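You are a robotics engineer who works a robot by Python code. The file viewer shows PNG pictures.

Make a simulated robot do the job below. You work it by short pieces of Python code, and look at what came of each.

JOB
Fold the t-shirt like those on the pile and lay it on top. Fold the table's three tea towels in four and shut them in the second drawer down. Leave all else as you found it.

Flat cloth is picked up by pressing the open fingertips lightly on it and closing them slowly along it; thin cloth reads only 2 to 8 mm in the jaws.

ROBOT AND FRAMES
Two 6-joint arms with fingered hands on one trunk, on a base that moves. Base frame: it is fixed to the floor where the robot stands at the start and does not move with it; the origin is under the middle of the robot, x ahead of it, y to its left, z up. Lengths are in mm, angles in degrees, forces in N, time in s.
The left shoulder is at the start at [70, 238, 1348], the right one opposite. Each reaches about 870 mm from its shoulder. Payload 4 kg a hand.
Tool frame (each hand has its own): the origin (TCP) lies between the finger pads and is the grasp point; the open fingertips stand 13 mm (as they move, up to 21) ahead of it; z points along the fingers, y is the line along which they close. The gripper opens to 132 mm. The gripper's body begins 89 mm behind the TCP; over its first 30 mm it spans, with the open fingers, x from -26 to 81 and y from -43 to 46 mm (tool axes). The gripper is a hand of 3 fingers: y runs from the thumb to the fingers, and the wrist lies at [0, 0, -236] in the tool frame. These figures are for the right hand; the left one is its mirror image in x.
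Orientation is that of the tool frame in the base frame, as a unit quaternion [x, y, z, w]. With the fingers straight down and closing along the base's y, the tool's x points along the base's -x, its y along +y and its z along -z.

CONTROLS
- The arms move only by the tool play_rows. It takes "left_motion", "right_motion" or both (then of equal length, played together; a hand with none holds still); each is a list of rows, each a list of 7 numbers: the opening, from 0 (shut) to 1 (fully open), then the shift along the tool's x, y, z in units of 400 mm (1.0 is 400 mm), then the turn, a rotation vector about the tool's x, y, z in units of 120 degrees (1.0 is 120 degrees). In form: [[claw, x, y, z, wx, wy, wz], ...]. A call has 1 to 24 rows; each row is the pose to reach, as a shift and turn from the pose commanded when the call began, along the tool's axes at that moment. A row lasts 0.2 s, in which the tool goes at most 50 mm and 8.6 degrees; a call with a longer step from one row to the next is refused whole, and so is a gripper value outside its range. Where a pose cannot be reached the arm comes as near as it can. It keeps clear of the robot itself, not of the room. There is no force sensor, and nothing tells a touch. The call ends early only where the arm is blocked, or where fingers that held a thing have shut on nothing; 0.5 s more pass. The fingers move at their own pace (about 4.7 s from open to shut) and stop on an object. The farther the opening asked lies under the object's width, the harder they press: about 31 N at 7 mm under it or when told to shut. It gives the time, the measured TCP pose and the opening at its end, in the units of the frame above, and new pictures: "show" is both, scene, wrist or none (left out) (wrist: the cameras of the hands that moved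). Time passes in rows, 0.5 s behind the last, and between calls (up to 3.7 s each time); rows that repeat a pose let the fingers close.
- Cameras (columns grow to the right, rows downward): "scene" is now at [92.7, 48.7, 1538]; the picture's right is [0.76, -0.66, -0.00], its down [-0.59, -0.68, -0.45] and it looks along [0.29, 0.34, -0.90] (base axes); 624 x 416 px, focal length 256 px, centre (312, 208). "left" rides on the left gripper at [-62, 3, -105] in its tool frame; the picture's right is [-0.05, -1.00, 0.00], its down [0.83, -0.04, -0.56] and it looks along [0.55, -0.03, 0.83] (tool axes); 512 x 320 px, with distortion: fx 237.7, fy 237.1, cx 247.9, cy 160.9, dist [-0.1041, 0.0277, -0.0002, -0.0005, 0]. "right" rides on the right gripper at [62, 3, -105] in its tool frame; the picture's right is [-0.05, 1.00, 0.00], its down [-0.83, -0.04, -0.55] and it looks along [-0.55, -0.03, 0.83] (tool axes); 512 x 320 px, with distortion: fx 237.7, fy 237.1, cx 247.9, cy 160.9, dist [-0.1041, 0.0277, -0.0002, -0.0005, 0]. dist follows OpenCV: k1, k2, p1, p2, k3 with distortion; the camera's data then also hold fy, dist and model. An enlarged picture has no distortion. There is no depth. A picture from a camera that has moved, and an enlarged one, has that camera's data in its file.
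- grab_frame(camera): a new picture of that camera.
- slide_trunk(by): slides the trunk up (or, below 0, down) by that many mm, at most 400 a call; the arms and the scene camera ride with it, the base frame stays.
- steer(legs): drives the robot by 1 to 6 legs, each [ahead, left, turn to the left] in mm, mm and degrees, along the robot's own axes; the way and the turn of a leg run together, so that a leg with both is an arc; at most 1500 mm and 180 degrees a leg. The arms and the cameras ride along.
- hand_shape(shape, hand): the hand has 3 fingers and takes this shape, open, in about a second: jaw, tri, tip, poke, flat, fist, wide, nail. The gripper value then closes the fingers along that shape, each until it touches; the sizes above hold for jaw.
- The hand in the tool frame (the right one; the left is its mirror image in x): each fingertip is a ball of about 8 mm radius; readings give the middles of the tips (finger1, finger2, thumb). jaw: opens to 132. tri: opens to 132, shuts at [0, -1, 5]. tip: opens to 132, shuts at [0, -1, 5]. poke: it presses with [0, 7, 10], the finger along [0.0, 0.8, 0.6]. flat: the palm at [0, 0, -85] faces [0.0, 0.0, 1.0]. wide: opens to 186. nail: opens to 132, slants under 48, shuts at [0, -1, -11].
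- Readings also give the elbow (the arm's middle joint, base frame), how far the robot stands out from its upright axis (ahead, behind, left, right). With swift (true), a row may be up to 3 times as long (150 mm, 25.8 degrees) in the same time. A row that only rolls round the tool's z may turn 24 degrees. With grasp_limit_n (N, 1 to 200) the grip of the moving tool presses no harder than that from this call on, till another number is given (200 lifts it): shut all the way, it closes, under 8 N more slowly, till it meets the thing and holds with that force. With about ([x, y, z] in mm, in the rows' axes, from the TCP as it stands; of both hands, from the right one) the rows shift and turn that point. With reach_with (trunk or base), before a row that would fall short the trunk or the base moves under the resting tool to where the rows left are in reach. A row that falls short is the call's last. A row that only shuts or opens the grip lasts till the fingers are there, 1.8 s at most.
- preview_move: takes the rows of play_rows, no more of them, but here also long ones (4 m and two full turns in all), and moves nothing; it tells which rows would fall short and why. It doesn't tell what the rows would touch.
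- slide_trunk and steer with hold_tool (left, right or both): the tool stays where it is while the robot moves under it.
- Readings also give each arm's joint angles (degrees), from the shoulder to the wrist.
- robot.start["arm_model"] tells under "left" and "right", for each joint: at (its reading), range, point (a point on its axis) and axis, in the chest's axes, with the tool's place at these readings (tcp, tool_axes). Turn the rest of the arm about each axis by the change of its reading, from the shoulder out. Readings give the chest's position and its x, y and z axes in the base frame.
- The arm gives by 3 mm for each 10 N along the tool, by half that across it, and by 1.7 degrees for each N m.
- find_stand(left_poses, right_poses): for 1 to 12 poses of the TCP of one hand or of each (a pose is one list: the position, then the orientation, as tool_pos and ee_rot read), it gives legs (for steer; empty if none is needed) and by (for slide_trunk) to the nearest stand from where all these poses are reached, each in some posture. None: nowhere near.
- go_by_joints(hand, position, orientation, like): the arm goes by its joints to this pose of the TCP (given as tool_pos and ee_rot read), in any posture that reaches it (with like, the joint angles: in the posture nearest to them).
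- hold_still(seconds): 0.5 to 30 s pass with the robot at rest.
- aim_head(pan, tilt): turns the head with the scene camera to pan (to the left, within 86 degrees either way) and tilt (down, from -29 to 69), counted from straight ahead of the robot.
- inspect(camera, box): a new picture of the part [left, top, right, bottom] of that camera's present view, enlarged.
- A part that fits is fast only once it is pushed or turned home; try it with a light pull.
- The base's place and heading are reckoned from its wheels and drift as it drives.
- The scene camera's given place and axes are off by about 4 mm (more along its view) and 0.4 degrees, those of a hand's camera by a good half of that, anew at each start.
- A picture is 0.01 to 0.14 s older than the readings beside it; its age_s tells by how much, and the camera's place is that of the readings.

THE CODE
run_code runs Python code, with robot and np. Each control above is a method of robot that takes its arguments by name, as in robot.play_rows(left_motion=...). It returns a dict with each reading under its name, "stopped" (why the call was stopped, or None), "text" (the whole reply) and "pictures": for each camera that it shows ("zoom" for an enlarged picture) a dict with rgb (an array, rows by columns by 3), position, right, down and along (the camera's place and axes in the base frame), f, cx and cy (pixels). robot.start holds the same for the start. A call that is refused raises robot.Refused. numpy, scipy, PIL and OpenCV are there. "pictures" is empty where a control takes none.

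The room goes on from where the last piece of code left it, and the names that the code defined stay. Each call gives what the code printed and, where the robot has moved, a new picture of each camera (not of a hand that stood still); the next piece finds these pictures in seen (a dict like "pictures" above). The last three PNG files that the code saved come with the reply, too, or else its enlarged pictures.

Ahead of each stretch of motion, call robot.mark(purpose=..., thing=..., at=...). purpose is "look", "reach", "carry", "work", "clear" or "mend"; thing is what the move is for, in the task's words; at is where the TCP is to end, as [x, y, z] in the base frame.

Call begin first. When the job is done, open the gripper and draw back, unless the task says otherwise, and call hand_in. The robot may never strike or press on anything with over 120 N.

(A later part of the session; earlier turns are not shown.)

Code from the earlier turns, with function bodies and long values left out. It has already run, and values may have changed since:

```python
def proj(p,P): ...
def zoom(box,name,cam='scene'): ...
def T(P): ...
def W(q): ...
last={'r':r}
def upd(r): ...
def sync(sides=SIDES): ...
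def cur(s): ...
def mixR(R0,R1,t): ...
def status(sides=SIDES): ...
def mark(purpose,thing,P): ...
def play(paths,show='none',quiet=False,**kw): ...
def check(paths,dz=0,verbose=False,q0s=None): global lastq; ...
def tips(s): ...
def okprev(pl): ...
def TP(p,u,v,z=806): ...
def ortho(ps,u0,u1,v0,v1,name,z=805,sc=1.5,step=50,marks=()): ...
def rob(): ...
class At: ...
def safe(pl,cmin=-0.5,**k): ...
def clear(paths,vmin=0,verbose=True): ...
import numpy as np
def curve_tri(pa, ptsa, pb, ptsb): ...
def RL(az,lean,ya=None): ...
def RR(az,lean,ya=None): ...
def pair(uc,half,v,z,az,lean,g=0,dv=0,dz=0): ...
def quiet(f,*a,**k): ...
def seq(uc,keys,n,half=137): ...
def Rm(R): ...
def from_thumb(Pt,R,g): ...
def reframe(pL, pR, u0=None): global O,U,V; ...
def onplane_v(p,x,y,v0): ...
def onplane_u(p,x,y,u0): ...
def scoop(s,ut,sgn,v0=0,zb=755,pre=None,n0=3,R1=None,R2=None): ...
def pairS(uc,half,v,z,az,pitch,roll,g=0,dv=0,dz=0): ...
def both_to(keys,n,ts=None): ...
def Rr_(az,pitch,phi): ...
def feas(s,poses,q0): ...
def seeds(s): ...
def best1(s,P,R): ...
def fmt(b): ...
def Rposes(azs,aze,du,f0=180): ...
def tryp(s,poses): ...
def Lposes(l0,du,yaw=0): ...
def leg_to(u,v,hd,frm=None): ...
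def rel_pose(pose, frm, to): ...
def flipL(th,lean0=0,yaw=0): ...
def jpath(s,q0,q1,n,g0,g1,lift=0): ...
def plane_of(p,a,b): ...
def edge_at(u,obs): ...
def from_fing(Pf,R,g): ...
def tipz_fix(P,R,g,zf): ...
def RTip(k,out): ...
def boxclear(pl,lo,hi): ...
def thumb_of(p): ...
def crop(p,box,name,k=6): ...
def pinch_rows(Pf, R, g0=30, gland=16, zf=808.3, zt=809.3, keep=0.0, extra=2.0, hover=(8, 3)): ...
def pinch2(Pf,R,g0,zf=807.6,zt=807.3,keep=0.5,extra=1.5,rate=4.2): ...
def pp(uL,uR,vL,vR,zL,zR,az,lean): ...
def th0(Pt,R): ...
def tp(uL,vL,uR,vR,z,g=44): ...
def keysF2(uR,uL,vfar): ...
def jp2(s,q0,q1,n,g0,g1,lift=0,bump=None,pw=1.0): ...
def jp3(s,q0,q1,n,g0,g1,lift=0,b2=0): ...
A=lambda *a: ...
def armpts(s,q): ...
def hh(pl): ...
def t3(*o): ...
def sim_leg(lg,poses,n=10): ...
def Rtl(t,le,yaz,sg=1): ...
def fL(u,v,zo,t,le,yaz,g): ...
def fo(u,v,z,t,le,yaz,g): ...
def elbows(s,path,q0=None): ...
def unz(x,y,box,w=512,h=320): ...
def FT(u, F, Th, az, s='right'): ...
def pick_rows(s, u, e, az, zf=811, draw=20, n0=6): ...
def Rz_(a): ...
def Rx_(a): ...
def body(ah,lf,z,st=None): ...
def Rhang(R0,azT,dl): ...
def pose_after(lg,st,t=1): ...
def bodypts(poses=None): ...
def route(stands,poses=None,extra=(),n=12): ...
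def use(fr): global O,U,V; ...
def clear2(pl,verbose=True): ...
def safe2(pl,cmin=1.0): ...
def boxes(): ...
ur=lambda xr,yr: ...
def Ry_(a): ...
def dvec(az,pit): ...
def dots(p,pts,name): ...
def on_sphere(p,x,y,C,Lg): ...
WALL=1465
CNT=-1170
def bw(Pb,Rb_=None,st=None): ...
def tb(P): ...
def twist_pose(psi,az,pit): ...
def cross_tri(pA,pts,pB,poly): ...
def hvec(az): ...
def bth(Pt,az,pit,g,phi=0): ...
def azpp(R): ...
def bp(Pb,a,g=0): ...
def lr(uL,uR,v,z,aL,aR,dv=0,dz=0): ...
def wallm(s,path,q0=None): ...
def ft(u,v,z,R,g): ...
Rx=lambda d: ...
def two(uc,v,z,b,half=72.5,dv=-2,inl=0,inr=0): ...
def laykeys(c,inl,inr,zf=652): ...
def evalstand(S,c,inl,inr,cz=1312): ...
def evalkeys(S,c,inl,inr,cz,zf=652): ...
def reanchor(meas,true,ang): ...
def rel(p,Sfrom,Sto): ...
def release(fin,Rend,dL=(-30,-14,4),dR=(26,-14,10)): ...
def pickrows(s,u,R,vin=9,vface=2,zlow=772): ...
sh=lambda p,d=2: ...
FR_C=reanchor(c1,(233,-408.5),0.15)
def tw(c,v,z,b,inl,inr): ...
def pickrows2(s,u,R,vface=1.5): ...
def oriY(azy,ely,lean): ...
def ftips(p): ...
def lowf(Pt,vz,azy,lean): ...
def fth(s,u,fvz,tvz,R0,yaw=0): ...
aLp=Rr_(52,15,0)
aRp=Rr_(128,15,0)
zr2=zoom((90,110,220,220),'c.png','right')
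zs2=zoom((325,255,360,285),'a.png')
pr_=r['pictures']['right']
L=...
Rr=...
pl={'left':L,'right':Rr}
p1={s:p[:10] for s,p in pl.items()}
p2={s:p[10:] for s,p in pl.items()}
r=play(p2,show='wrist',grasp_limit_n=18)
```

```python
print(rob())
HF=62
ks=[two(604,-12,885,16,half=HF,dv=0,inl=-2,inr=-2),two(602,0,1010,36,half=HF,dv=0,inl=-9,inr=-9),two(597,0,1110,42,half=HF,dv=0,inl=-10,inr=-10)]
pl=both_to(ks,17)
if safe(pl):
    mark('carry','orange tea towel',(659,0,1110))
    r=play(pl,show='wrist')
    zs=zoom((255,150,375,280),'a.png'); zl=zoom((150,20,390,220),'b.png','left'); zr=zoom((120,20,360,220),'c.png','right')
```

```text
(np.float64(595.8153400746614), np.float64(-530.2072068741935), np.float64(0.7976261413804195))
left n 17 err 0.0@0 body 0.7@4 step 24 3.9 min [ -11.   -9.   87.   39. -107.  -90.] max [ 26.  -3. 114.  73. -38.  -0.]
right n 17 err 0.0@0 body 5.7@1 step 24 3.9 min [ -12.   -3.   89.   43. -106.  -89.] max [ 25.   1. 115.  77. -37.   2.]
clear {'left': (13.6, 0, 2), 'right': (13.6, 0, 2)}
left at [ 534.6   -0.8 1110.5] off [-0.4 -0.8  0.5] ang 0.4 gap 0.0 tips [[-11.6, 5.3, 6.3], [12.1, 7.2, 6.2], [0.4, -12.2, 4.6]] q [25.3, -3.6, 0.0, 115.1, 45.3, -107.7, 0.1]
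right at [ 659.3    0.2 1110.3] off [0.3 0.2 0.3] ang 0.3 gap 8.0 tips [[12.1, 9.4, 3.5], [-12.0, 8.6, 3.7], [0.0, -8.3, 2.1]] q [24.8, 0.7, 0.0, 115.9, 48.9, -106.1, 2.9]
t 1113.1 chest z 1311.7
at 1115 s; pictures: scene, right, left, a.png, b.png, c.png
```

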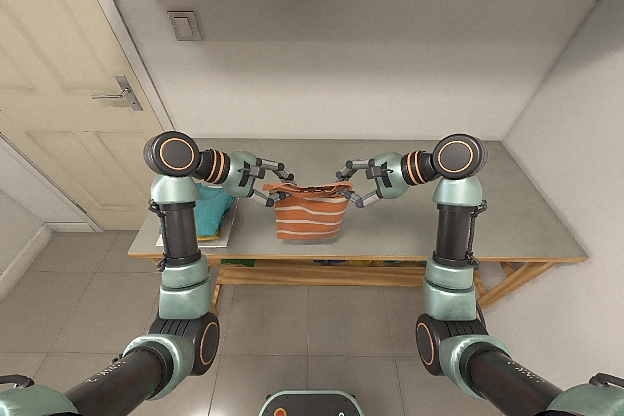

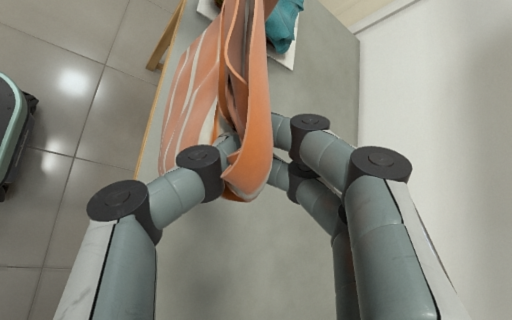

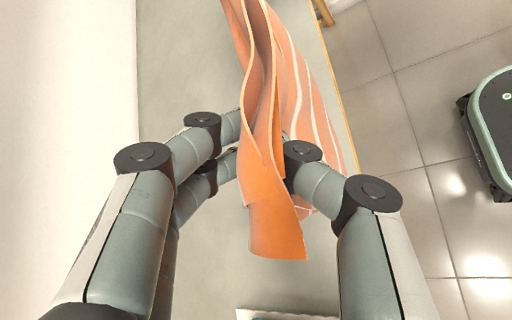

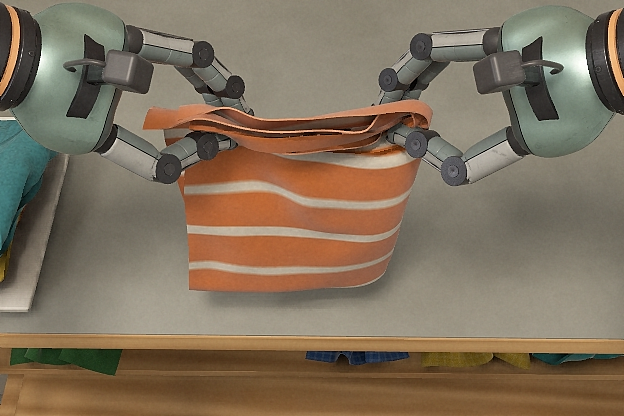

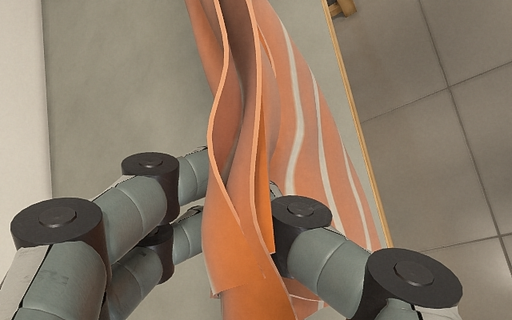

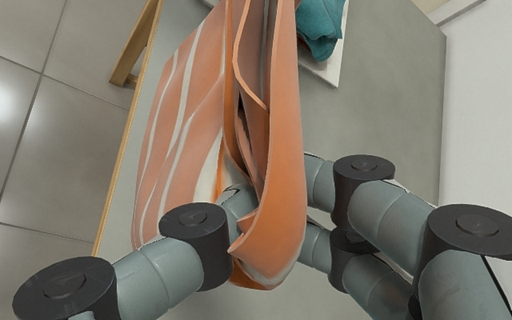

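```python
print('bottom',t3((zs,189,290),(seen['left'],345,178)))
for st in ([(800,-445,93),(1020,-478,187)],[(780,-470,93),(1020,-478,187)],[(850,-445,93),(1020,-478,187)]):
    lg=route(st,n=24); print(np.round(lg))
print(WALL,CNT)
```

```text
bottom (array([508.6, -15.4, 933.8]), array([18.4, 18.4]))
{'wall': 109, 'counter': 108, 'table': 193, 'shelf': 317}
[[-101. -225.   92.]
 [-130.  213.   94.]]
{'wall': 109, 'counter': 101, 'table': 202, 'shelf': 334}
[[-104. -190.   92.]
 [-166.  212.   94.]]
{'wall': 109, 'counter': 114, 'table': 199, 'shelf': 306}
[[-142. -263.   92.]
 [ -94.  170.   94.]]
1465 -1170
at 1115 s; pictures: none, as the robot has not moved
```

```python
lg=route([(800,-445,93),(1020,-478,187)],n=24); print(lg)
mark('carry','orange tea towel',(1160,-1000,1110))
r=upd(robot.steer(legs=lg)); sync(); print(r['stopped'],rob())
use(FR_C); sync(); print(rob()); status()
ps=r['pictures']['scene']
zs=zoom((170,170,400,370),'a.png'); zb=zoom((190,295,360,375),'b.png')
```

```text
{'wall': 109, 'counter': 108, 'table': 193, 'shelf': 317}
[[-101.4629378005711, -225.2623715630628, 92.20237385861958], [-130.25860611917474, 212.8191508700519, 94.0]]
None (np.float64(1020.0814424678564), np.float64(-494.2687266602631), np.float64(-176.20237385861958))
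(np.float64(239.60431195475186), np.float64(-742.9533663101498), np.float64(5.870682558707699))
left at [ 130.6 -215.9 1110. ] off [0. 0. 0.] ang 0.0 gap 0.0 tips [[-11.6, 6.5, 6.7], [12.1, 7.2, 6.2], [0.6, -11.7, 4.5]] q [25.3, -3.6, 0.0, 114.9, 45.3, -107.6, 0.0]
right at [ 254.4 -204.4 1109.9] off [0. 0. 0.] ang 0.0 gap 7.2 tips [[12.1, 9.4, 3.5], [-12.0, 8.6, 3.7], [0.0, -8.3, 2.1]] q [24.8, 0.7, 0.0, 115.9, 48.9, -106.1, 2.9]
t 1123.2 chest z 1311.6
at 1125 s; pictures: scene, right, left, a.png, b.png
```

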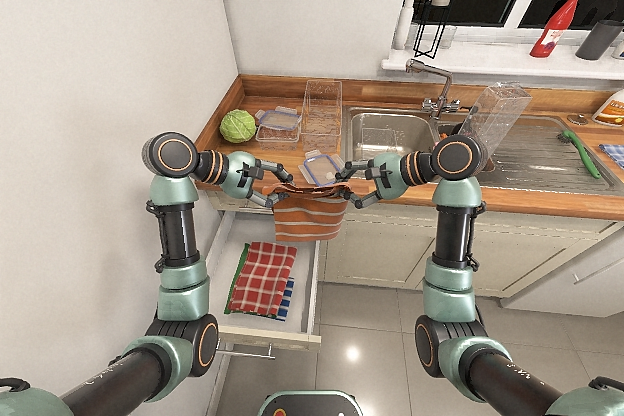

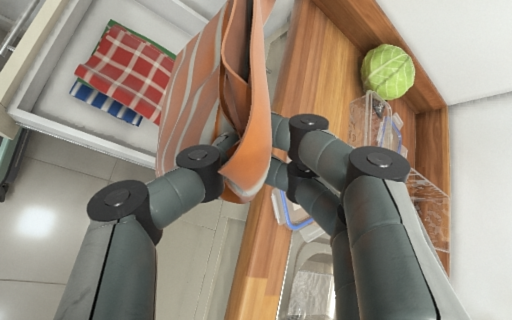

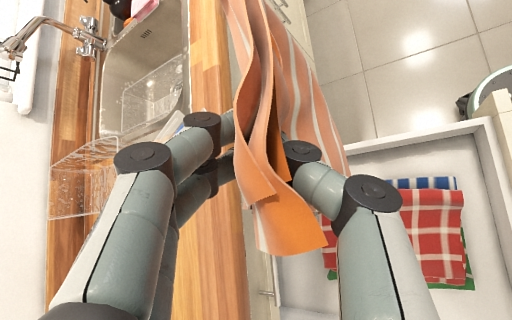

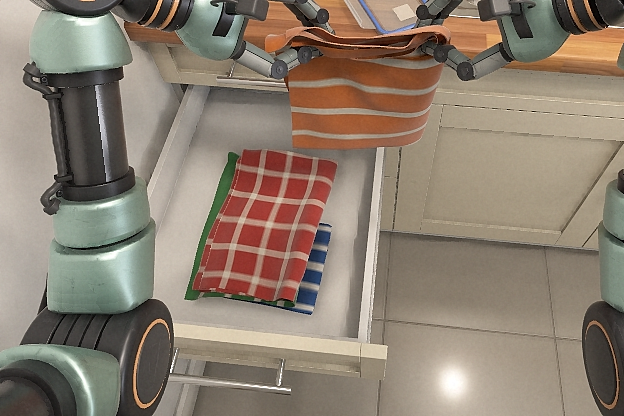

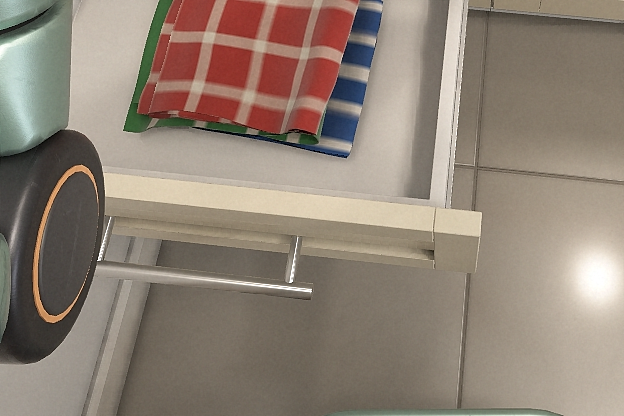

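```python
c1=TP(zb,481,212,723); c2=TP(zb,105,174,723); s1=TP(zb,430,203,698); s2=TP(zs,375,160,698)
a1=np.degrees(np.arctan2(*(c1-c2)[[1,0]])); a2=np.degrees(np.arctan2(*(s2-s1)[[1,0]]))-90
print(c1,c2,a1,a2,'handle end',TP(zb,313,291,654.5),np.degrees(np.arctan2(*(TP(zb,313,291,654.5)-TP(zb,98,268,654.5))[[1,0]])))
print(s1,s2)
```

```text
[ 230.8 -419.6  723. ] [ -69.7 -421.5  723. ] 0.3673418302210236 0.5930155377960631 handle end [ 101.2 -474.9  654.5] 0.37963715964283945
[ 189.5 -411.   698. ] [ 186.5 -112.6  698. ]
at 1125 s; pictures: none, as the robot has not moved
```

```python
FR_C=reanchor(c1,(233,-408.5),0.4); use(FR_C); sync(); S0=tuple(float(x) for x in rob()); print(S0)
zc=zoom((215,230,325,335),'a.png')
ortho(zc,-200,200,-420,20,'o1.png',z=655,sc=1.8,step=50)
def tw(c,v,z,b,inl,inr): return two(c,v,z,b,half=HF,dv=0,inl=inl,inr=inr)
# hanging towel's extent
zs=zoom((255,170,365,255),'b.png')
```

```text
(239.53030266809233, -731.8968070382033, 5.4706825587076935)
at 1125 s; pictures: a.png, o1.png, b.png
```

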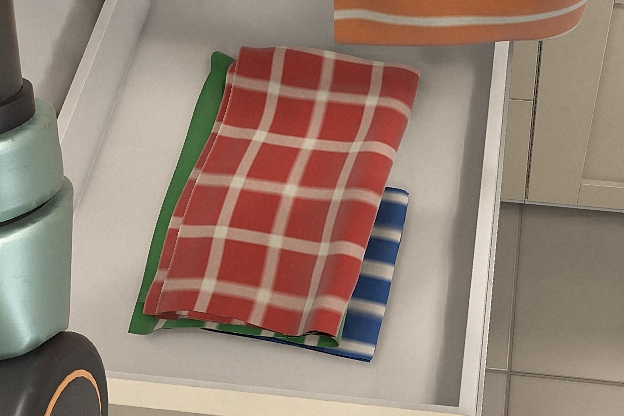

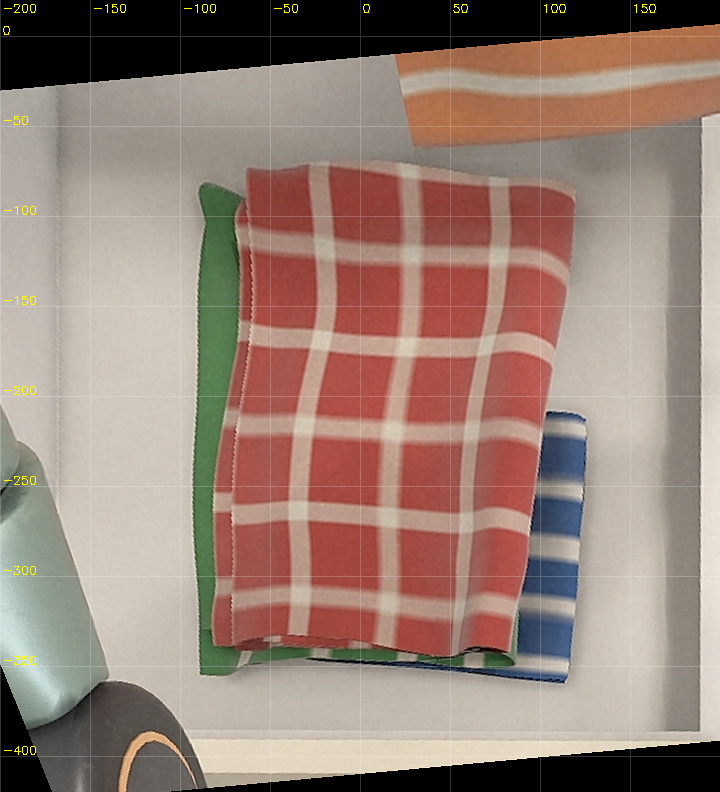

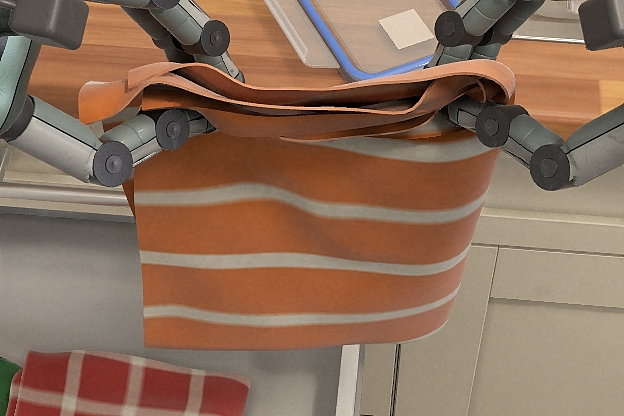

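```python
zl=zoom((270,80,390,200),'c.png','left'); zr=zoom((120,40,240,210),'a.png','right')
```

```text
at 1125 s; pictures: c.png, a.png
```

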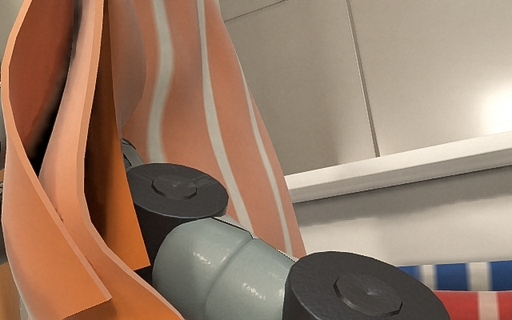

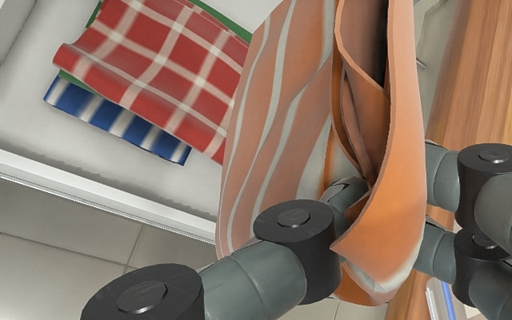

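```python
print(t3((zs,145,346),(zr,251,38)), cross_tri(zr,[(235,100),(222,170),(216,240)],zs,[(145,346),(200,350),(300,349),(380,346),(420,338),(447,322)]))
print(cur('left')[0],cur('right')[0])
SF=(110,-755,7)
K1=tw(36,-145,1010,44,7,-6)
pl=both_to([(rel(K1[0],SF,S0),rel(K1[1],SF,S0))],8)
print(safe2(pl)); print([float(x) for x in leg_to(*SF)])
```

```text
(array([  86.3, -211.5,  892.5]), array([3., 3.])) [(array([ 147.9, -210.5,  900.9]), np.float64(0.6)), (array([ 199.7, -201.8,  896.4]), np.float64(0.4)), (array([ 251.2, -192.5,  907.3]), np.float64(0.1))]
[ 134.2 -204.1 1110. ] [ 258.1 -193.5 1109.9]
left n 8 err 0.0@5 body 4.0@7 step 20 2.1 min [  25.   -8.   93.   25. -107.  -13.] max [ 29.  -4. 113.  44. -96.  -1.]
right n 8 err 0.0@4 body 5.5@7 step 19 1.5 min [  23.   -5.   98.   34. -105.   -6.] max [ 25.  -0. 114.  47. -91.   2.]
clear2 {'left': ((123.4, 'top'), 'elbow-wall', 175), 'right': ((124.6, 'top'), 'elbow-wall', 600)}
True
[-8.898165930034736, 131.2772155517914, 1.5293174412923065]
at 1125 s; pictures: scene
```

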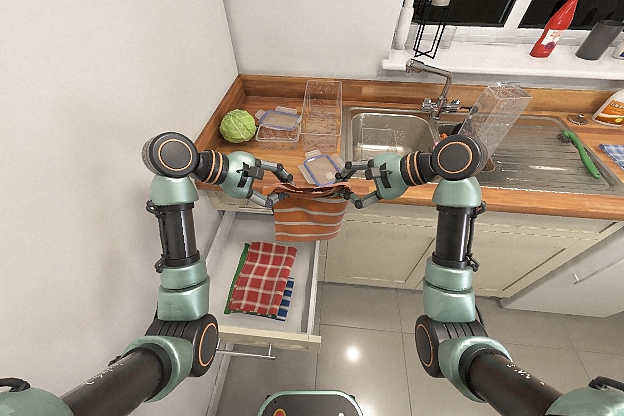

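```python
K1=tw(40,-145,1010,44,7,-6)
pl=both_to([(rel(K1[0],SF,S0),rel(K1[1],SF,S0))],8)
if safe2(pl):
    mark('carry','orange tea towel',(87,-298,695))
    r=play(pl,quiet=True)
    if not r['bad']:
        lg=[float(x) for x in leg_to(*SF)]; print(lg)
        r=upd(robot.steer(legs=[lg])); sync(); print(r['stopped'],rob()); status()
        zs=zoom((220,170,420,370),'a.png')
```

```text
left n 8 err 0.0@5 body 3.3@7 step 20 2.1 min [  25.   -9.   93.   24. -107.  -13.] max [ 29.  -4. 113.  43. -96.  -1.]
right n 8 err 0.0@4 body 6.2@7 step 19 1.5 min [  23.   -4.   98.   35. -105.   -6.] max [ 25.  -0. 114.  47. -91.   2.]
clear2 {'left': ((123.5, 'top'), 'elbow-wall', 175), 'right': ((124.7, 'top'), 'elbow-wall', 604)}
[-8.898165930034736, 131.2772155517914, 1.5293174412923065]
None (np.float64(105.3931702199363), np.float64(-750.599472585581), np.float64(6.770682558707676))
left at [ -22.3 -146.3 1010.4] off [0. 0. 0.] ang 0.0 gap 0.0 tips [[-11.6, 6.5, 6.7], [12.1, 7.2, 6.2], [0.6, -11.7, 4.5]] q [29.0, -9.1, 0.0, 93.1, 24.1, -96.2, -12.7]
right at [ 102.3 -146.  1010. ] off [0. 0. 0.] ang 0.0 gap 7.2 tips [[12.1, 9.4, 3.5], [-12.0, 8.6, 3.7], [0.0, -8.3, 2.1]] q [22.9, -4.2, 0.0, 98.7, 34.7, -90.7, -6.2]
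t 1129.2 chest z 1311.7
at 1130 s; pictures: scene, right, left, a.png
```

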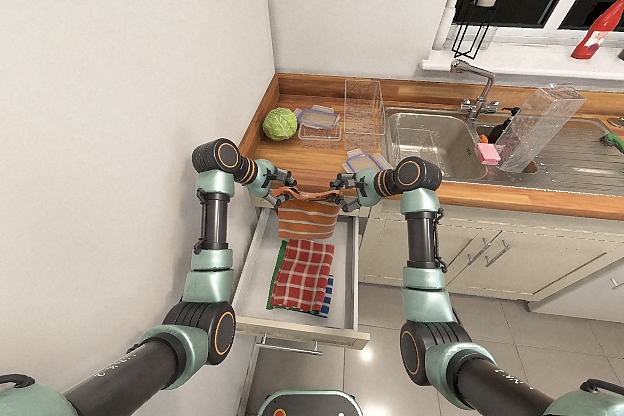

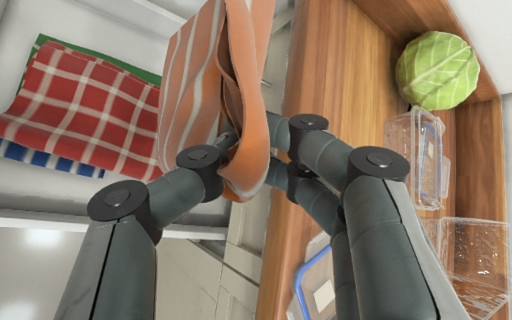

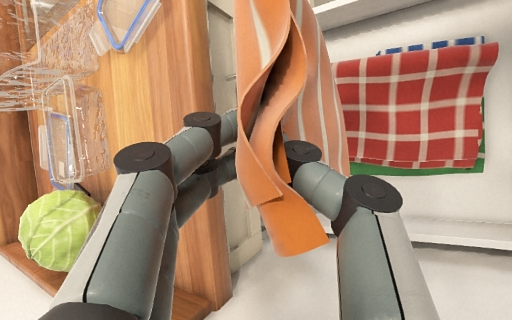

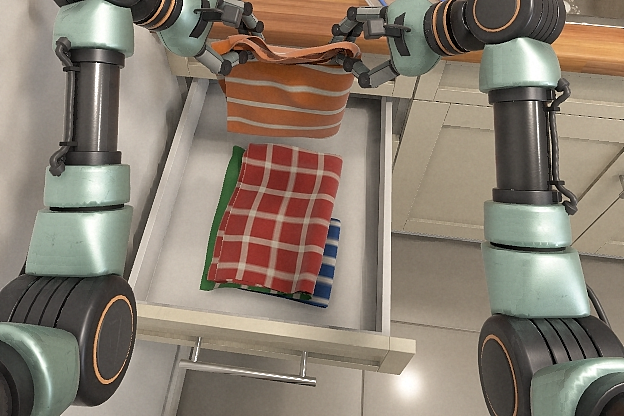

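```python
print('front corner',TP(zs,416,340,723))
ks=[tw(40,-86,932,30,7,-6),tw(39,-74,885,28,8,-6),tw(38,-98,846,31,9,-6),tw(35,-145,806,36,10,-6),tw(31,-205,762,41,10,-6),tw(27,-258,726,42,10,-6)]
pl=both_to(ks,21)
print(boxclear(pl,(-240,-20,869),(2000,600,906)),boxclear(pl,(-101,-38,785),(103,3,800)))
print(safe2(pl,cmin=6))
```

```text
front corner [ 233.8 -409.2  723. ]
{'left': 32.6, 'right': 31.4} {'left': 58.2, 'right': 56.8}
left n 21 err 0.0@12 body 2.5@11 step 25 2.9 min [  1.  -9.  65.  25. -93. -36.] max [ 29.  -5.  91.  32. -56. -14.]
right n 21 err 0.0@12 body 2.7@20 step 25 2.8 min [ -0.  -7.  68.  35. -88. -40.] max [ 23.  -3.  97.  44. -53.  -8.]
clear2 {'left': ((32.6, 'top'), 'elbow-wall', 56), 'right': ((31.4, 'top'), 'elbow-wall', 469)}
True
at 1131 s; pictures: scene
```

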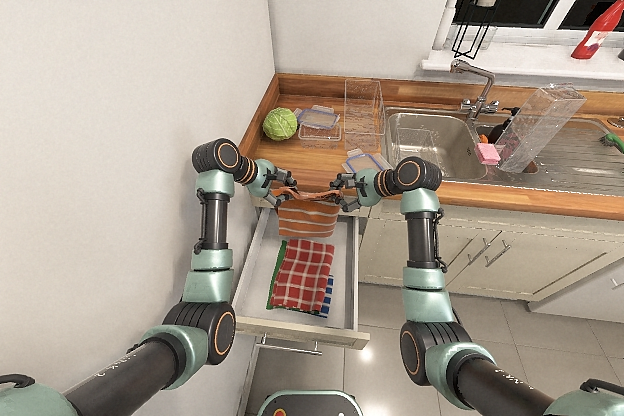

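```python
r=play(pl,show='wrist')
zs=zoom((245,195,385,345),'a.png')
ortho(zs,-200,200,-420,20,'o1.png',z=665,sc=1.8,step=50)
```

```text
left at [ -34.9 -257.9  725.9] off [ 0.1  0.1 -0.1] ang 0.4 gap 0.0 tips [[-11.6, 6.5, 6.7], [12.1, 7.2, 6.2], [0.6, -11.7, 4.5]] q [1.5, -4.9, 0.0, 77.9, 31.9, -56.8, -35.8]
right at [  88.3 -258.5  726.2] off [-0.7 -0.5  0.2] ang 0.1 gap 7.2 tips [[12.1, 9.4, 3.5], [-12.0, 8.6, 3.7], [0.0, -8.3, 2.1]] q [-0.5, -6.6, 0.0, 75.2, 42.9, -53.5, -39.6]
t 1135.9 chest z 1311.7
at 1137 s; pictures: scene, right, left, a.png, o1.png
```

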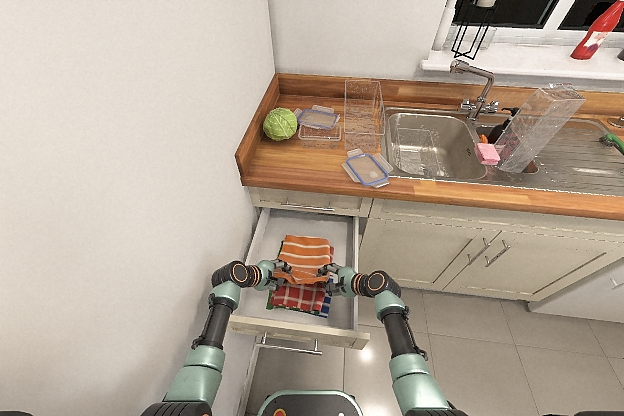

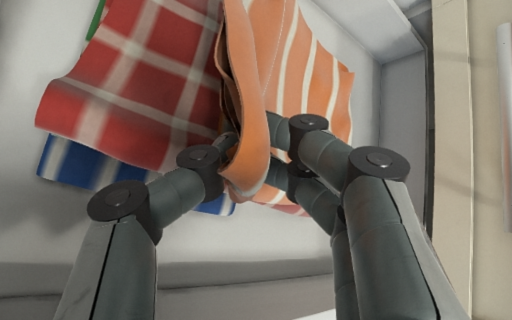

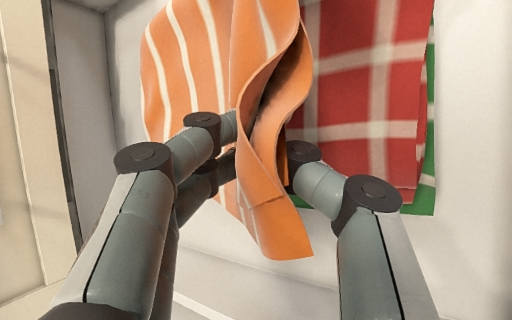

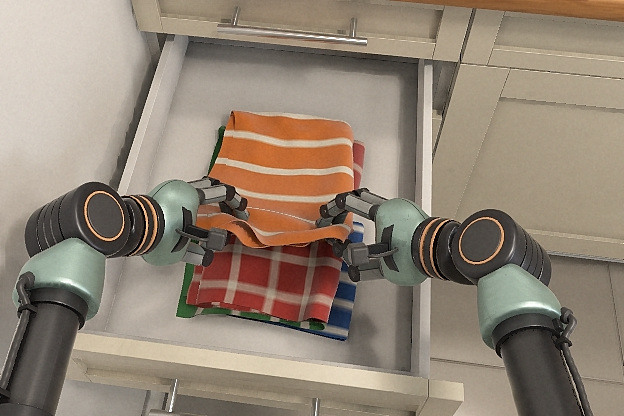

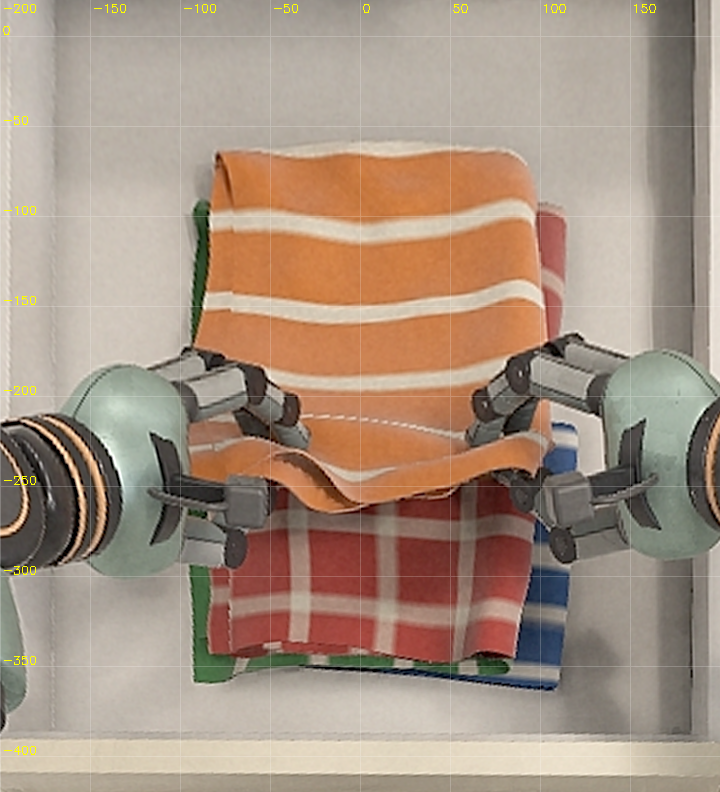

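```python
pR_=r['pictures']['right']; pL_=r['pictures']['left']
print('red crease near corner',t3((zs,327,322),(pR_,35,126)),t3((zs,308,318),(pR_,52,82)))
print('red left near corner',t3((zs,198,302),(pL_,416,188)),'green',t3((zs,177,316),(pL_,434,215)))
print('blue',t3((zs,347,340),(pR_,37,176)))
print('orange far left',t3((zs,233,112),(pR_,353,73)))
fin=two(26,-290,692,35,half=63,dv=0,inl=8,inr=-5)
pl=both_to([fin],6); rl=release(fin,two(26,-290,692,35,half=63,dv=0,inl=14,inr=-2),dL=(-44,-18,0),dR=(27,-18,6))
p2={s:pl[s]+rl[s] for s in pl}
for s in p2: print([thumb_of(p).round().tolist() for p in p2[s][5:]])
for s in p2: print([(p[0]+p[1]@A(0,p[2]/2+8,5)).round().tolist() for p in p2[s][5:]])
print(safe2(p2,cmin=7))
```

```text
red crease near corner (array([  90.6, -351.4,  681. ]), array([4.6, 4.6])) (array([  67.3, -349.7,  679.2]), array([3.9, 3.9]))
red left near corner (array([ -71.3, -334.3,  647.4]), array([1.3, 1.3])) green (array([ -97. , -347.2,  624.8]), array([2., 2.]))
blue (array([ 115.9, -353.4,  635.8]), array([4.3, 4.3]))
orange far left (array([-78.1, -56.9, 652.4]), array([2.3, 2.3]))
[[-36.0, -294.0, 683.0], [-36.0, -294.0, 683.0], [-36.0, -296.0, 682.0], [-36.0, -298.0, 681.0], [-45.0, -301.0, 681.0], [-58.0, -305.0, 681.0], [-71.0, -310.0, 682.0], [-80.0, -312.0, 686.0]]
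[[88.0, -295.0, 683.0], [88.0, -295.0, 683.0], [88.0, -297.0, 682.0], [88.0, -299.0, 681.0], [93.0, -301.0, 683.0], [101.0, -306.0, 684.0], [110.0, -310.0, 687.0], [115.0, -313.0, 692.0]]
[[-34.0, -281.0, 694.0], [-33.0, -276.0, 699.0], [-31.0, -272.0, 703.0], [-31.0, -268.0, 707.0], [-39.0, -267.0, 711.0], [-52.0, -269.0, 713.0], [-65.0, -271.0, 715.0], [-74.0, -274.0, 719.0]]
[[84.0, -282.0, 694.0], [83.0, -277.0, 700.0], [81.0, -273.0, 704.0], [80.0, -270.0, 708.0], [85.0, -268.0, 713.0], [92.0, -270.0, 717.0], [100.0, -273.0, 721.0], [106.0, -276.0, 726.0]]
left n 13 err 0.0@3 body 4.7@0 step 14 1.8 min [ -7.  -5.  74.  33. -56. -51.] max [  1.   0.  82.  45. -46. -37.]
right n 13 err 0.0@3 body 1.5@8 step 10 1.4 min [-11.  -8.  72.  44. -52. -55.] max [ -1.  -7.  82.  51. -43. -41.]
clear2 {'left': ((6.2, 'wall'), 'elbow-wall', 38), 'right': ((25.2, 'sideR'), 'elbow-wall', 466)}
False
at 1137 s; pictures: none, as the robot has not moved
```

```python
f0=two(28,-290,689,35,half=63,dv=0,inl=9,inr=-5)
fin=(f0[0],(f0[1][0]+A(0,0,11),f0[1][1],0))
for inl,b,dL in ((22,35,(-55,-24,0)),(26,35,(-58,-26,0)),(30,38,(-60,-28,0)),(26,40,(-58,-30,0)),(22,40,(-50,-40,0))):
    Re=two(26,-290,692,b,half=63,dv=0,inl=inl,inr=-2)
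    pl=both_to([fin],6); rl=release(fin,Re,dL=dL,dR=(30,-20,6))
    p2={s:pl[s]+rl[s] for s in pl}
    print(inl,b,dL,np.round(azpp(Re[0][1])),thumb_of(p2['left'][-1]).round()); check(p2); clear2(p2)
    print({k:boxclear(p2,*bx)['left'] for k,bx in boxes().items()})
```

```text
22 35 (-55, -24, 0) [ 66.  48. -14.] [ -89. -318.  683.]
left n 13 err 0.0@11 body 4.6@0 step 18 3.9 min [-11.  -5.  74.  28. -55. -51.] max [  1.  -3.  85.  44. -41. -34.]
right n 13 err 0.0@3 body 1.5@8 step 10 1.4 min [-12.  -8.  74.  43. -52. -53.] max [ -1.  -6.  84.  49. -44. -41.]
clear2 {'left': ((26.7, 'wall'), 'elbow-wall', 55), 'right': ((24.7, 'sideR'), 'elbow-wall', 467)}
{'cab': 237.7, 'top': 232.3, 'wall': 26.7, 'h1': 196.9, 'h3': 279.4, 'front': 27.4, 'floor': 53.6, 'sideL': 71.0, 'sideR': 197.4}
26 35 (-58, -26, 0) [ 72.  49. -10.] [ -92. -320.  683.]
left n 13 err 0.0@12 body 4.6@0 step 19 5.1 min [-12.  -5.  74.  21. -55. -51.] max [  1.  -3.  87.  44. -39. -29.]
right n 13 err 0.0@3 body 1.5@8 step 10 1.4 min [-12.  -8.  74.  43. -52. -53.] max [ -1.  -6.  84.  49. -44. -41.]
clear2 {'left': ((26.0, 'front'), 'elbow-wall', 55), 'right': ((24.7, 'sideR'), 'elbow-wall', 467)}
{'cab': 237.7, 'top': 232.3, 'wall': 32.5, 'h1': 196.9, 'h3': 279.4, 'front': 26.0, 'floor': 53.6, 'sideL': 72.4, 'sideR': 197.4}
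30 38 (-60, -28, 0) [77. 52. -8.] [ -94. -322.  683.]
left n 13 err 0.0@12 body 2.5@12 step 19 6.4 min [-12.  -7.  74.  11. -55. -51.] max [  1.  -3.  88.  44. -41. -21.]
right n 13 err 0.0@3 body 1.5@8 step 10 1.4 min [-11.  -8.  74.  43. -52. -53.] max [ -1.  -6.  84.  49. -44. -41.]
clear2 {'left': ((25.7, 'front'), 'elbow-wall', 55), 'right': ((25.8, 'sideR'), 'elbow-wall', 467)}
{'cab': 237.7, 'top': 232.3, 'wall': 32.5, 'h1': 196.9, 'h3': 279.4, 'front': 25.7, 'floor': 53.6, 'sideL': 74.6, 'sideR': 197.4}
26 40 (-58, -30, 0) [ 70.  54. -13.] [ -92. -324.  683.]
left n 13 err 0.0@12 body 4.5@12 step 19 5.3 min [-10.  -5.  74.  17. -55. -51.] max [  1.  -3.  87.  44. -45. -24.]
right n 13 err 0.0@3 body 1.5@8 step 10 1.7 min [-10.  -8.  74.  41. -52. -53.] max [ -1.  -6.  84.  49. -44. -39.]
clear2 {'left': ((25.1, 'front'), 'elbow-wall', 55), 'right': ((26.5, 'sideR'), 'elbow-wall', 467)}
{'cab': 237.7, 'top': 232.3, 'wall': 32.5, 'h1': 196.9, 'h3': 279.4, 'front': 25.1, 'floor': 53.6, 'sideL': 72.9, 'sideR': 197.4}
22 40 (-50, -40, 0) [ 64.  53. -17.] [ -84. -334.  683.]
left n 13 err 0.0@11 body 4.6@0 step 18 4.2 min [-11.  -5.  74.  23. -55. -51.] max [  1.  -3.  88.  44. -45. -29.]
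right n 13 err 0.0@3 body 1.5@8 step 10 1.7 min [-10.  -8.  74.  41. -52. -53.] max [ -1.  -6.  84.  49. -44. -39.]
clear2 {'left': ((15.9, 'front'), 'elbow-wall', 55), 'right': ((26.5, 'sideR'), 'elbow-wall', 467)}
{'cab': 237.7, 'top': 232.3, 'wall': 31.7, 'h1': 196.9, 'h3': 279.4, 'front': 15.9, 'floor': 53.6, 'sideL': 77.0, 'sideR': 197.4}
at 1137 s; pictures: none, as the robot has not moved
```

```python
Re=two(26,-290,692,37,half=63,dv=0,inl=24,inr=-2)
pl=both_to([fin],6)
if safe2(pl,cmin=8):
    r=play(pl,show='wrist')
    zs=zoom((245,215,385,345),'a.png')
    ortho(zs,-200,200,-420,20,'o1.png',z=665,sc=1.8,step=50)
```

```text
left n 6 err 0.0@3 body 4.6@0 step 10 1.4 min [ -4.  -5.  74.  33. -55. -51.] max [  1.  -3.  78.  44. -45. -37.]
right n 6 err 0.0@3 body 1.8@5 step 8 1.4 min [ -7.  -7.  74.  43. -52. -53.] max [ -1.  -7.  75.  49. -44. -41.]
clear2 {'left': ((30.5, 'front'), 'elbow-wall', 55), 'right': ((31.1, 'sideR'), 'elbow-wall', 469)}
left at [ -34.5 -290.2  688.4] off [ 0.5 -0.2 -0.6] ang 0.3 gap 0.0 tips [[-11.6, 6.5, 6.7], [12.1, 7.2, 6.2], [0.6, -11.7, 4.5]] q [-4.3, -3.7, 0.0, 74.1, 42.8, -45.1, -50.2]
right at [  89.6 -290.5  700.1] off [-1.4 -0.5  0.1] ang 0.2 gap 7.2 tips [[12.1, 9.4, 3.5], [-12.0, 8.6, 3.7], [0.0, -8.3, 2.1]] q [-6.8, -7.5, 0.0, 74.5, 49.6, -43.9, -53.1]
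t 1140.2 chest z 1311.8
at 1141 s; pictures: scene, right, left, a.png, o1.png
```

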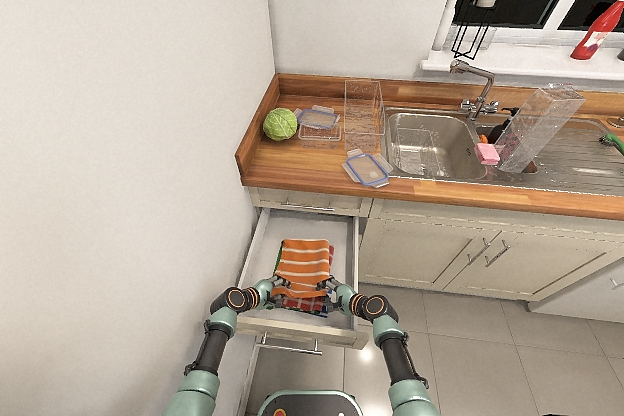

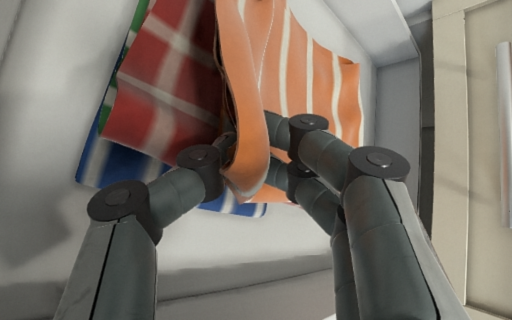

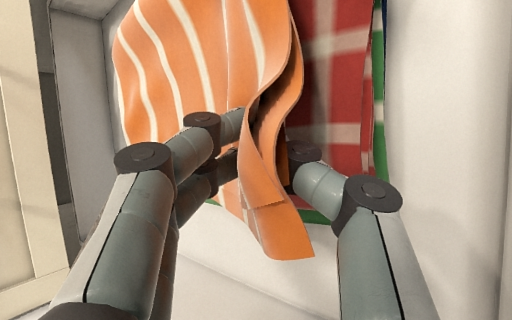

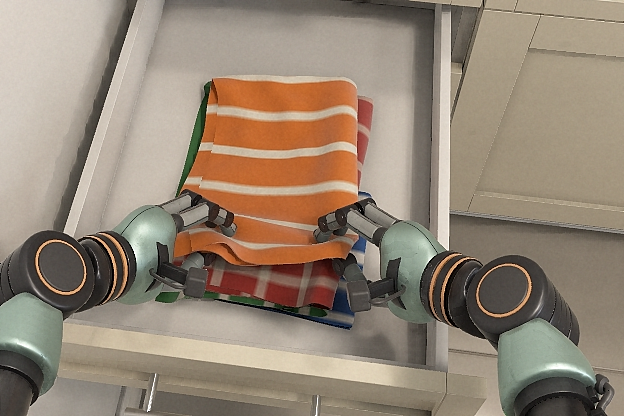

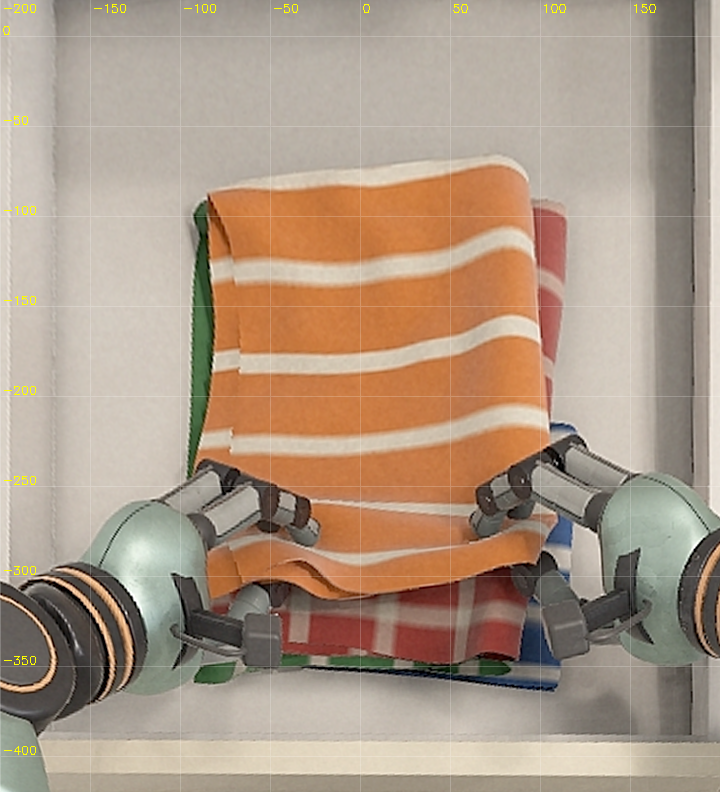

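```python
rl=release(fin,Re,dL=(-58,-28,0),dR=(32,-20,6))
if safe2(rl,cmin=7):
    mark('clear','orange tea towel',rl['right'][-1][0])
    r=play(rl,show='wrist')
    zs=zoom((245,215,385,345),'a.png')
    ortho(zs,-200,200,-420,20,'o1.png',z=665,sc=1.8,step=50)
```

```text
left n 7 err 0.0@5 body 5.6@2 step 19 4.5 min [-11.  -4.  74.  23. -46. -50.] max [ -4.  -3.  86.  43. -43. -29.]
right n 7 err 0.0@6 body 1.5@2 step 11 1.1 min [-11.  -8.  75.  44. -47. -52.] max [ -6.  -6.  84.  49. -44. -43.]
clear2 {'left': ((26.2, 'front'), 'elbow-wall', 56), 'right': ((23.7, 'sideR'), 'elbow-wall', 467)}
left at [ -92.1 -304.3  701.6] off [-0.6  0.3 -0.9] ang 0.3 gap 33.6 tips [[-12.1, 25.4, 5.7], [12.1, 25.1, 4.1], [0.2, -25.3, 3.7]] q [-11.0, -3.4, 0.0, 86.4, 23.2, -42.2, -29.6]
right at [ 120.2 -297.4  719.8] off [ 0.1 -0.2 -0.1] ang 0.1 gap 35.2 tips [[11.9, 24.5, 5.4], [-11.9, 25.0, 5.0], [0.3, -25.8, 3.7]] q [-11.1, -5.5, 0.0, 84.5, 44.0, -47.3, -43.4]
t 1145.4 chest z 1311.7
at 1146 s; pictures: scene, right, left, a.png, o1.png
```

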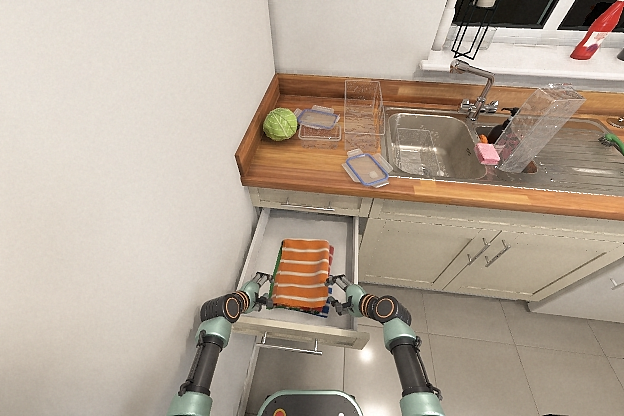

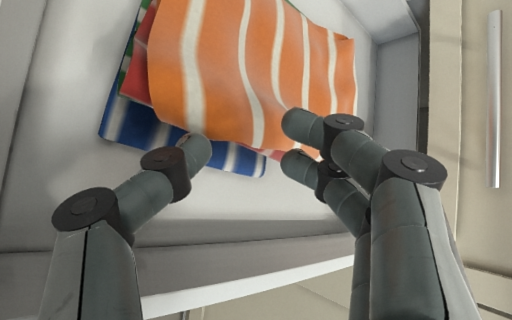

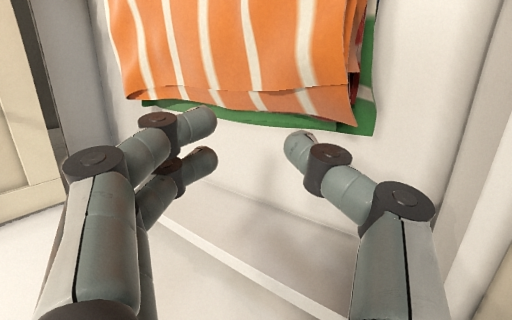

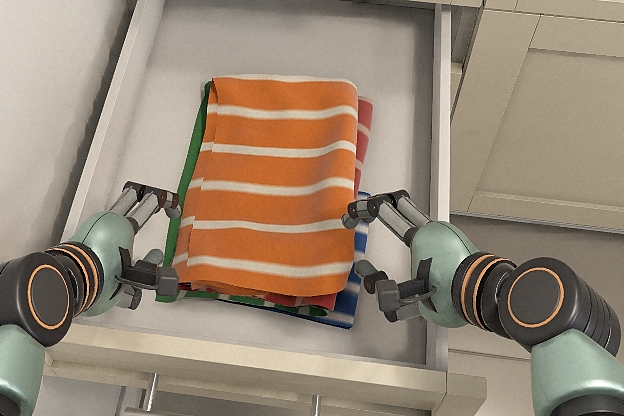

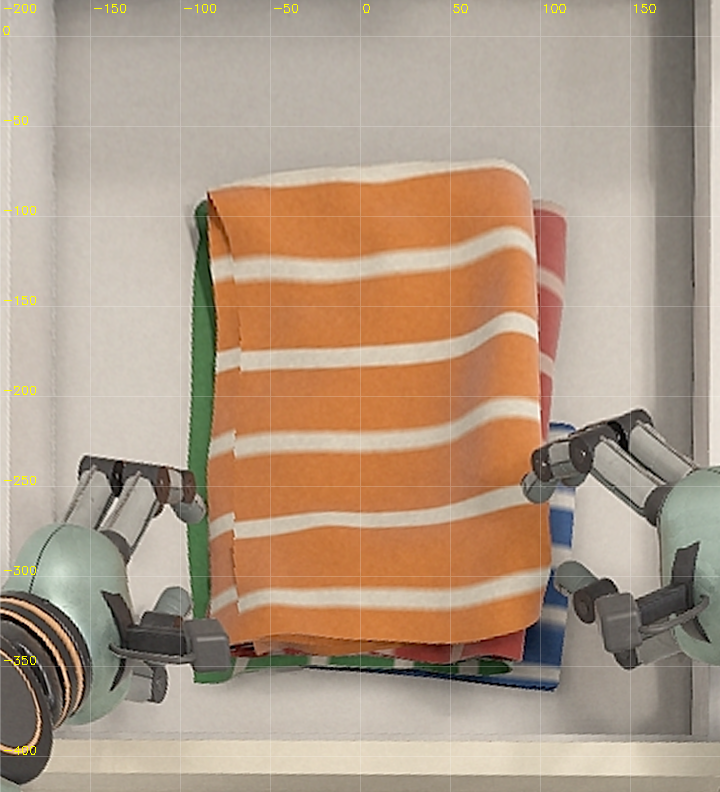

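```python
zr=zoom((130,10,380,190),'b.png','right'); zs2=zoom((295,232,345,312),'c.png'); zl=zoom((90,0,390,150),'a.png','left')
```

```text
at 1146 s; pictures: b.png, c.png, a.png
```

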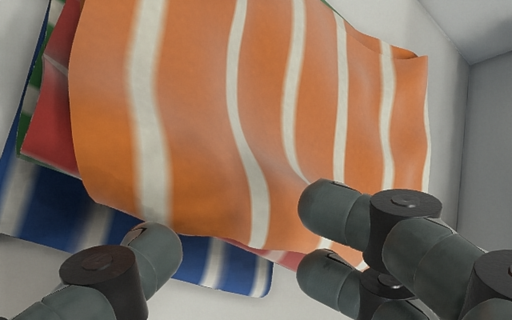

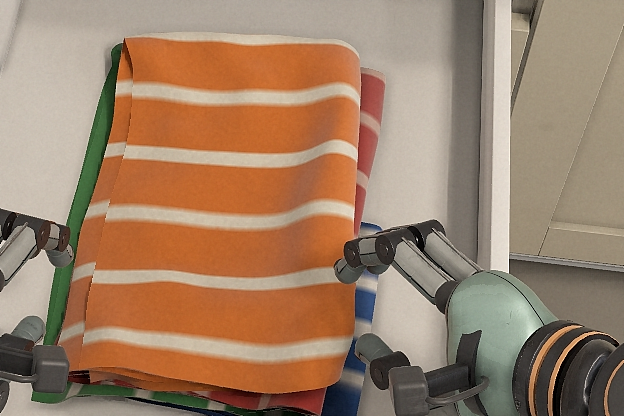

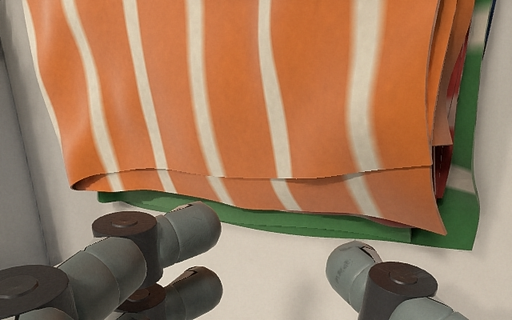

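```python
S={6:([(145,60),(145,110),(152,160),(155,215)],[(85,336),(150,341),(210,347),(270,353),(320,349),(352,344)]),
5:([(236,40),(232,100),(245,150),(260,190),(258,240)],[(95,276),(150,276),(200,280),(255,283),(300,278),(335,274),(356,274)]),
4:([(297,40),(290,100),(289,150),(303,178)],[(108,213),(160,215),(220,219),(280,219),(305,211),(328,206),(355,212)]),
3:([(342,50),(343,100),(339,150),(338,178)],[(126,151),(180,157),(240,160),(290,160),(320,150),(338,147),(357,154)]),
2:([(387,60),(386,110),(388,160),(388,185)],[(133,89),(190,96),(250,97),(300,96),(335,89),(358,97)])}
for k,(a,b) in S.items(): print(k,[(p.round().tolist(),float(e)) for p,e in cross_tri(zr,a,zs2,b)])
print(boxes())
```

```text
6 [([-16.0, -278.0, 569.0], 0.0), ([58.0, -307.0, 652.0], 0.0), ([85.0, -308.0, 670.0], 0.0), ([105.0, -300.0, 664.0], 0.1)]
5 [([1.0, -264.0, 652.0], 0.1), ([34.0, -262.0, 653.0], 0.0), ([65.0, -263.0, 671.0], 0.0), ([88.0, -266.0, 688.0], 0.3), ([106.0, -260.0, 682.0], 3.3)]
4 [([-24.0, -219.0, 650.0], 0.3), ([11.0, -215.0, 646.0], 0.3), ([41.0, -212.0, 647.0], 0.1), ([61.0, -213.0, 662.0], 0.0)]
3 [([-46.0, -170.0, 645.0], 0.4), ([-7.0, -173.0, 652.0], 0.2), ([27.0, -170.0, 651.0], 0.4), ([46.0, -167.0, 650.0], 0.5)]
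2 [([-64.0, -120.0, 648.0], 0.0), ([-21.0, -123.0, 652.0], 0.6), ([20.0, -122.0, 658.0], 0.5), ([37.0, -120.0, 658.0], 0.1)]
{'cab': ((-240, 3, 0), (2000, 600, 869)), 'top': ((-240, -20, 869), (2000, 600, 906)), 'wall': ((-900, -3000, 0), (-236, 600, 3000)), 'h1': ((-101, -38, 786.5), (103, 3, 799.5)), 'h3': ((-101, -38, 509.5), (103, 3, 522.5)), 'front': ((-226, -430, 585), (228, -410, 723)), 'floor': ((-205, -433, 602), (205, 0, 617)), 'sideL': ((-208, -433, 617), (-187, 0, 698)), 'sideR': ((187, -433, 617), (210, 0, 698))}
at 1146 s; pictures: none, as the robot has not moved
```

```python
import itertools
S1=tuple(float(x) for x in rob()); qR=np.array(last['r']['right_joint angles']); qL=np.array(last['r']['left_joint angles'])
def pushpath(u,z,az0,p0,az1,p1,phi=0,n=10,v0=-450,v1=-8):
    R0=Rr_(az0,p0,phi);R1=Rr_(az1,p1,phi)
    return [(A(u,v0+(v1-v0)*t,z),mixR(R0,R1,t),0) for t in np.linspace(0,1,n)]
for dv,ch in ((0,1312),(0,1200),(0,1150),(0,1100),(60,1312),(100,1312),(130,1312),(60,1250)):
    best=[]
    with At((S1[0],S1[1]+dv,S1[2],ch)):
        for u,az0,p0,az1,p1 in itertools.product((40,80),(115,130),(45,55),(105,120),(35,45)):
            w=feas('right',pushpath(u,708,az0,p0,az1,p1,n=7),qR)[0]; best.append((round(float(w),1),u,az0,p0,az1,p1))
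    print(dv,ch,sorted(best,reverse=True)[:3])
```

```text
0 1312 [(-19.2, 80, 130, 45, 120, 45), (-19.2, 80, 130, 45, 120, 35), (-19.2, 80, 130, 45, 105, 45)]
0 1200 [(-53.6, 80, 130, 45, 120, 45), (-53.6, 80, 130, 45, 120, 35), (-53.6, 80, 130, 45, 105, 45)]
0 1150 [(-66.2, 80, 130, 45, 120, 45), (-66.2, 80, 130, 45, 120, 35), (-66.2, 80, 130, 45, 105, 45)]
0 1100 [(-77.1, 80, 130, 45, 120, 45), (-77.1, 80, 130, 45, 120, 35), (-77.1, 80, 130, 45, 105, 45)]
60 1312 [(-26.0, 80, 130, 45, 120, 45), (-26.0, 80, 130, 45, 120, 35), (-26.0, 80, 130, 45, 105, 45)]
100 1312 [(-28.9, 80, 130, 45, 120, 45), (-28.9, 80, 130, 45, 120, 35), (-28.9, 80, 130, 45, 105, 45)]
130 1312 [(-30.3, 80, 130, 45, 120, 45), (-30.3, 80, 130, 45, 120, 35), (-30.3, 80, 130, 45, 105, 45)]
60 1250 [(-46.4, 80, 130, 45, 120, 45), (-46.4, 80, 130, 45, 120, 35), (-46.4, 80, 130, 45, 105, 45)]
at 1146 s; pictures: none, as the robot has not moved
```

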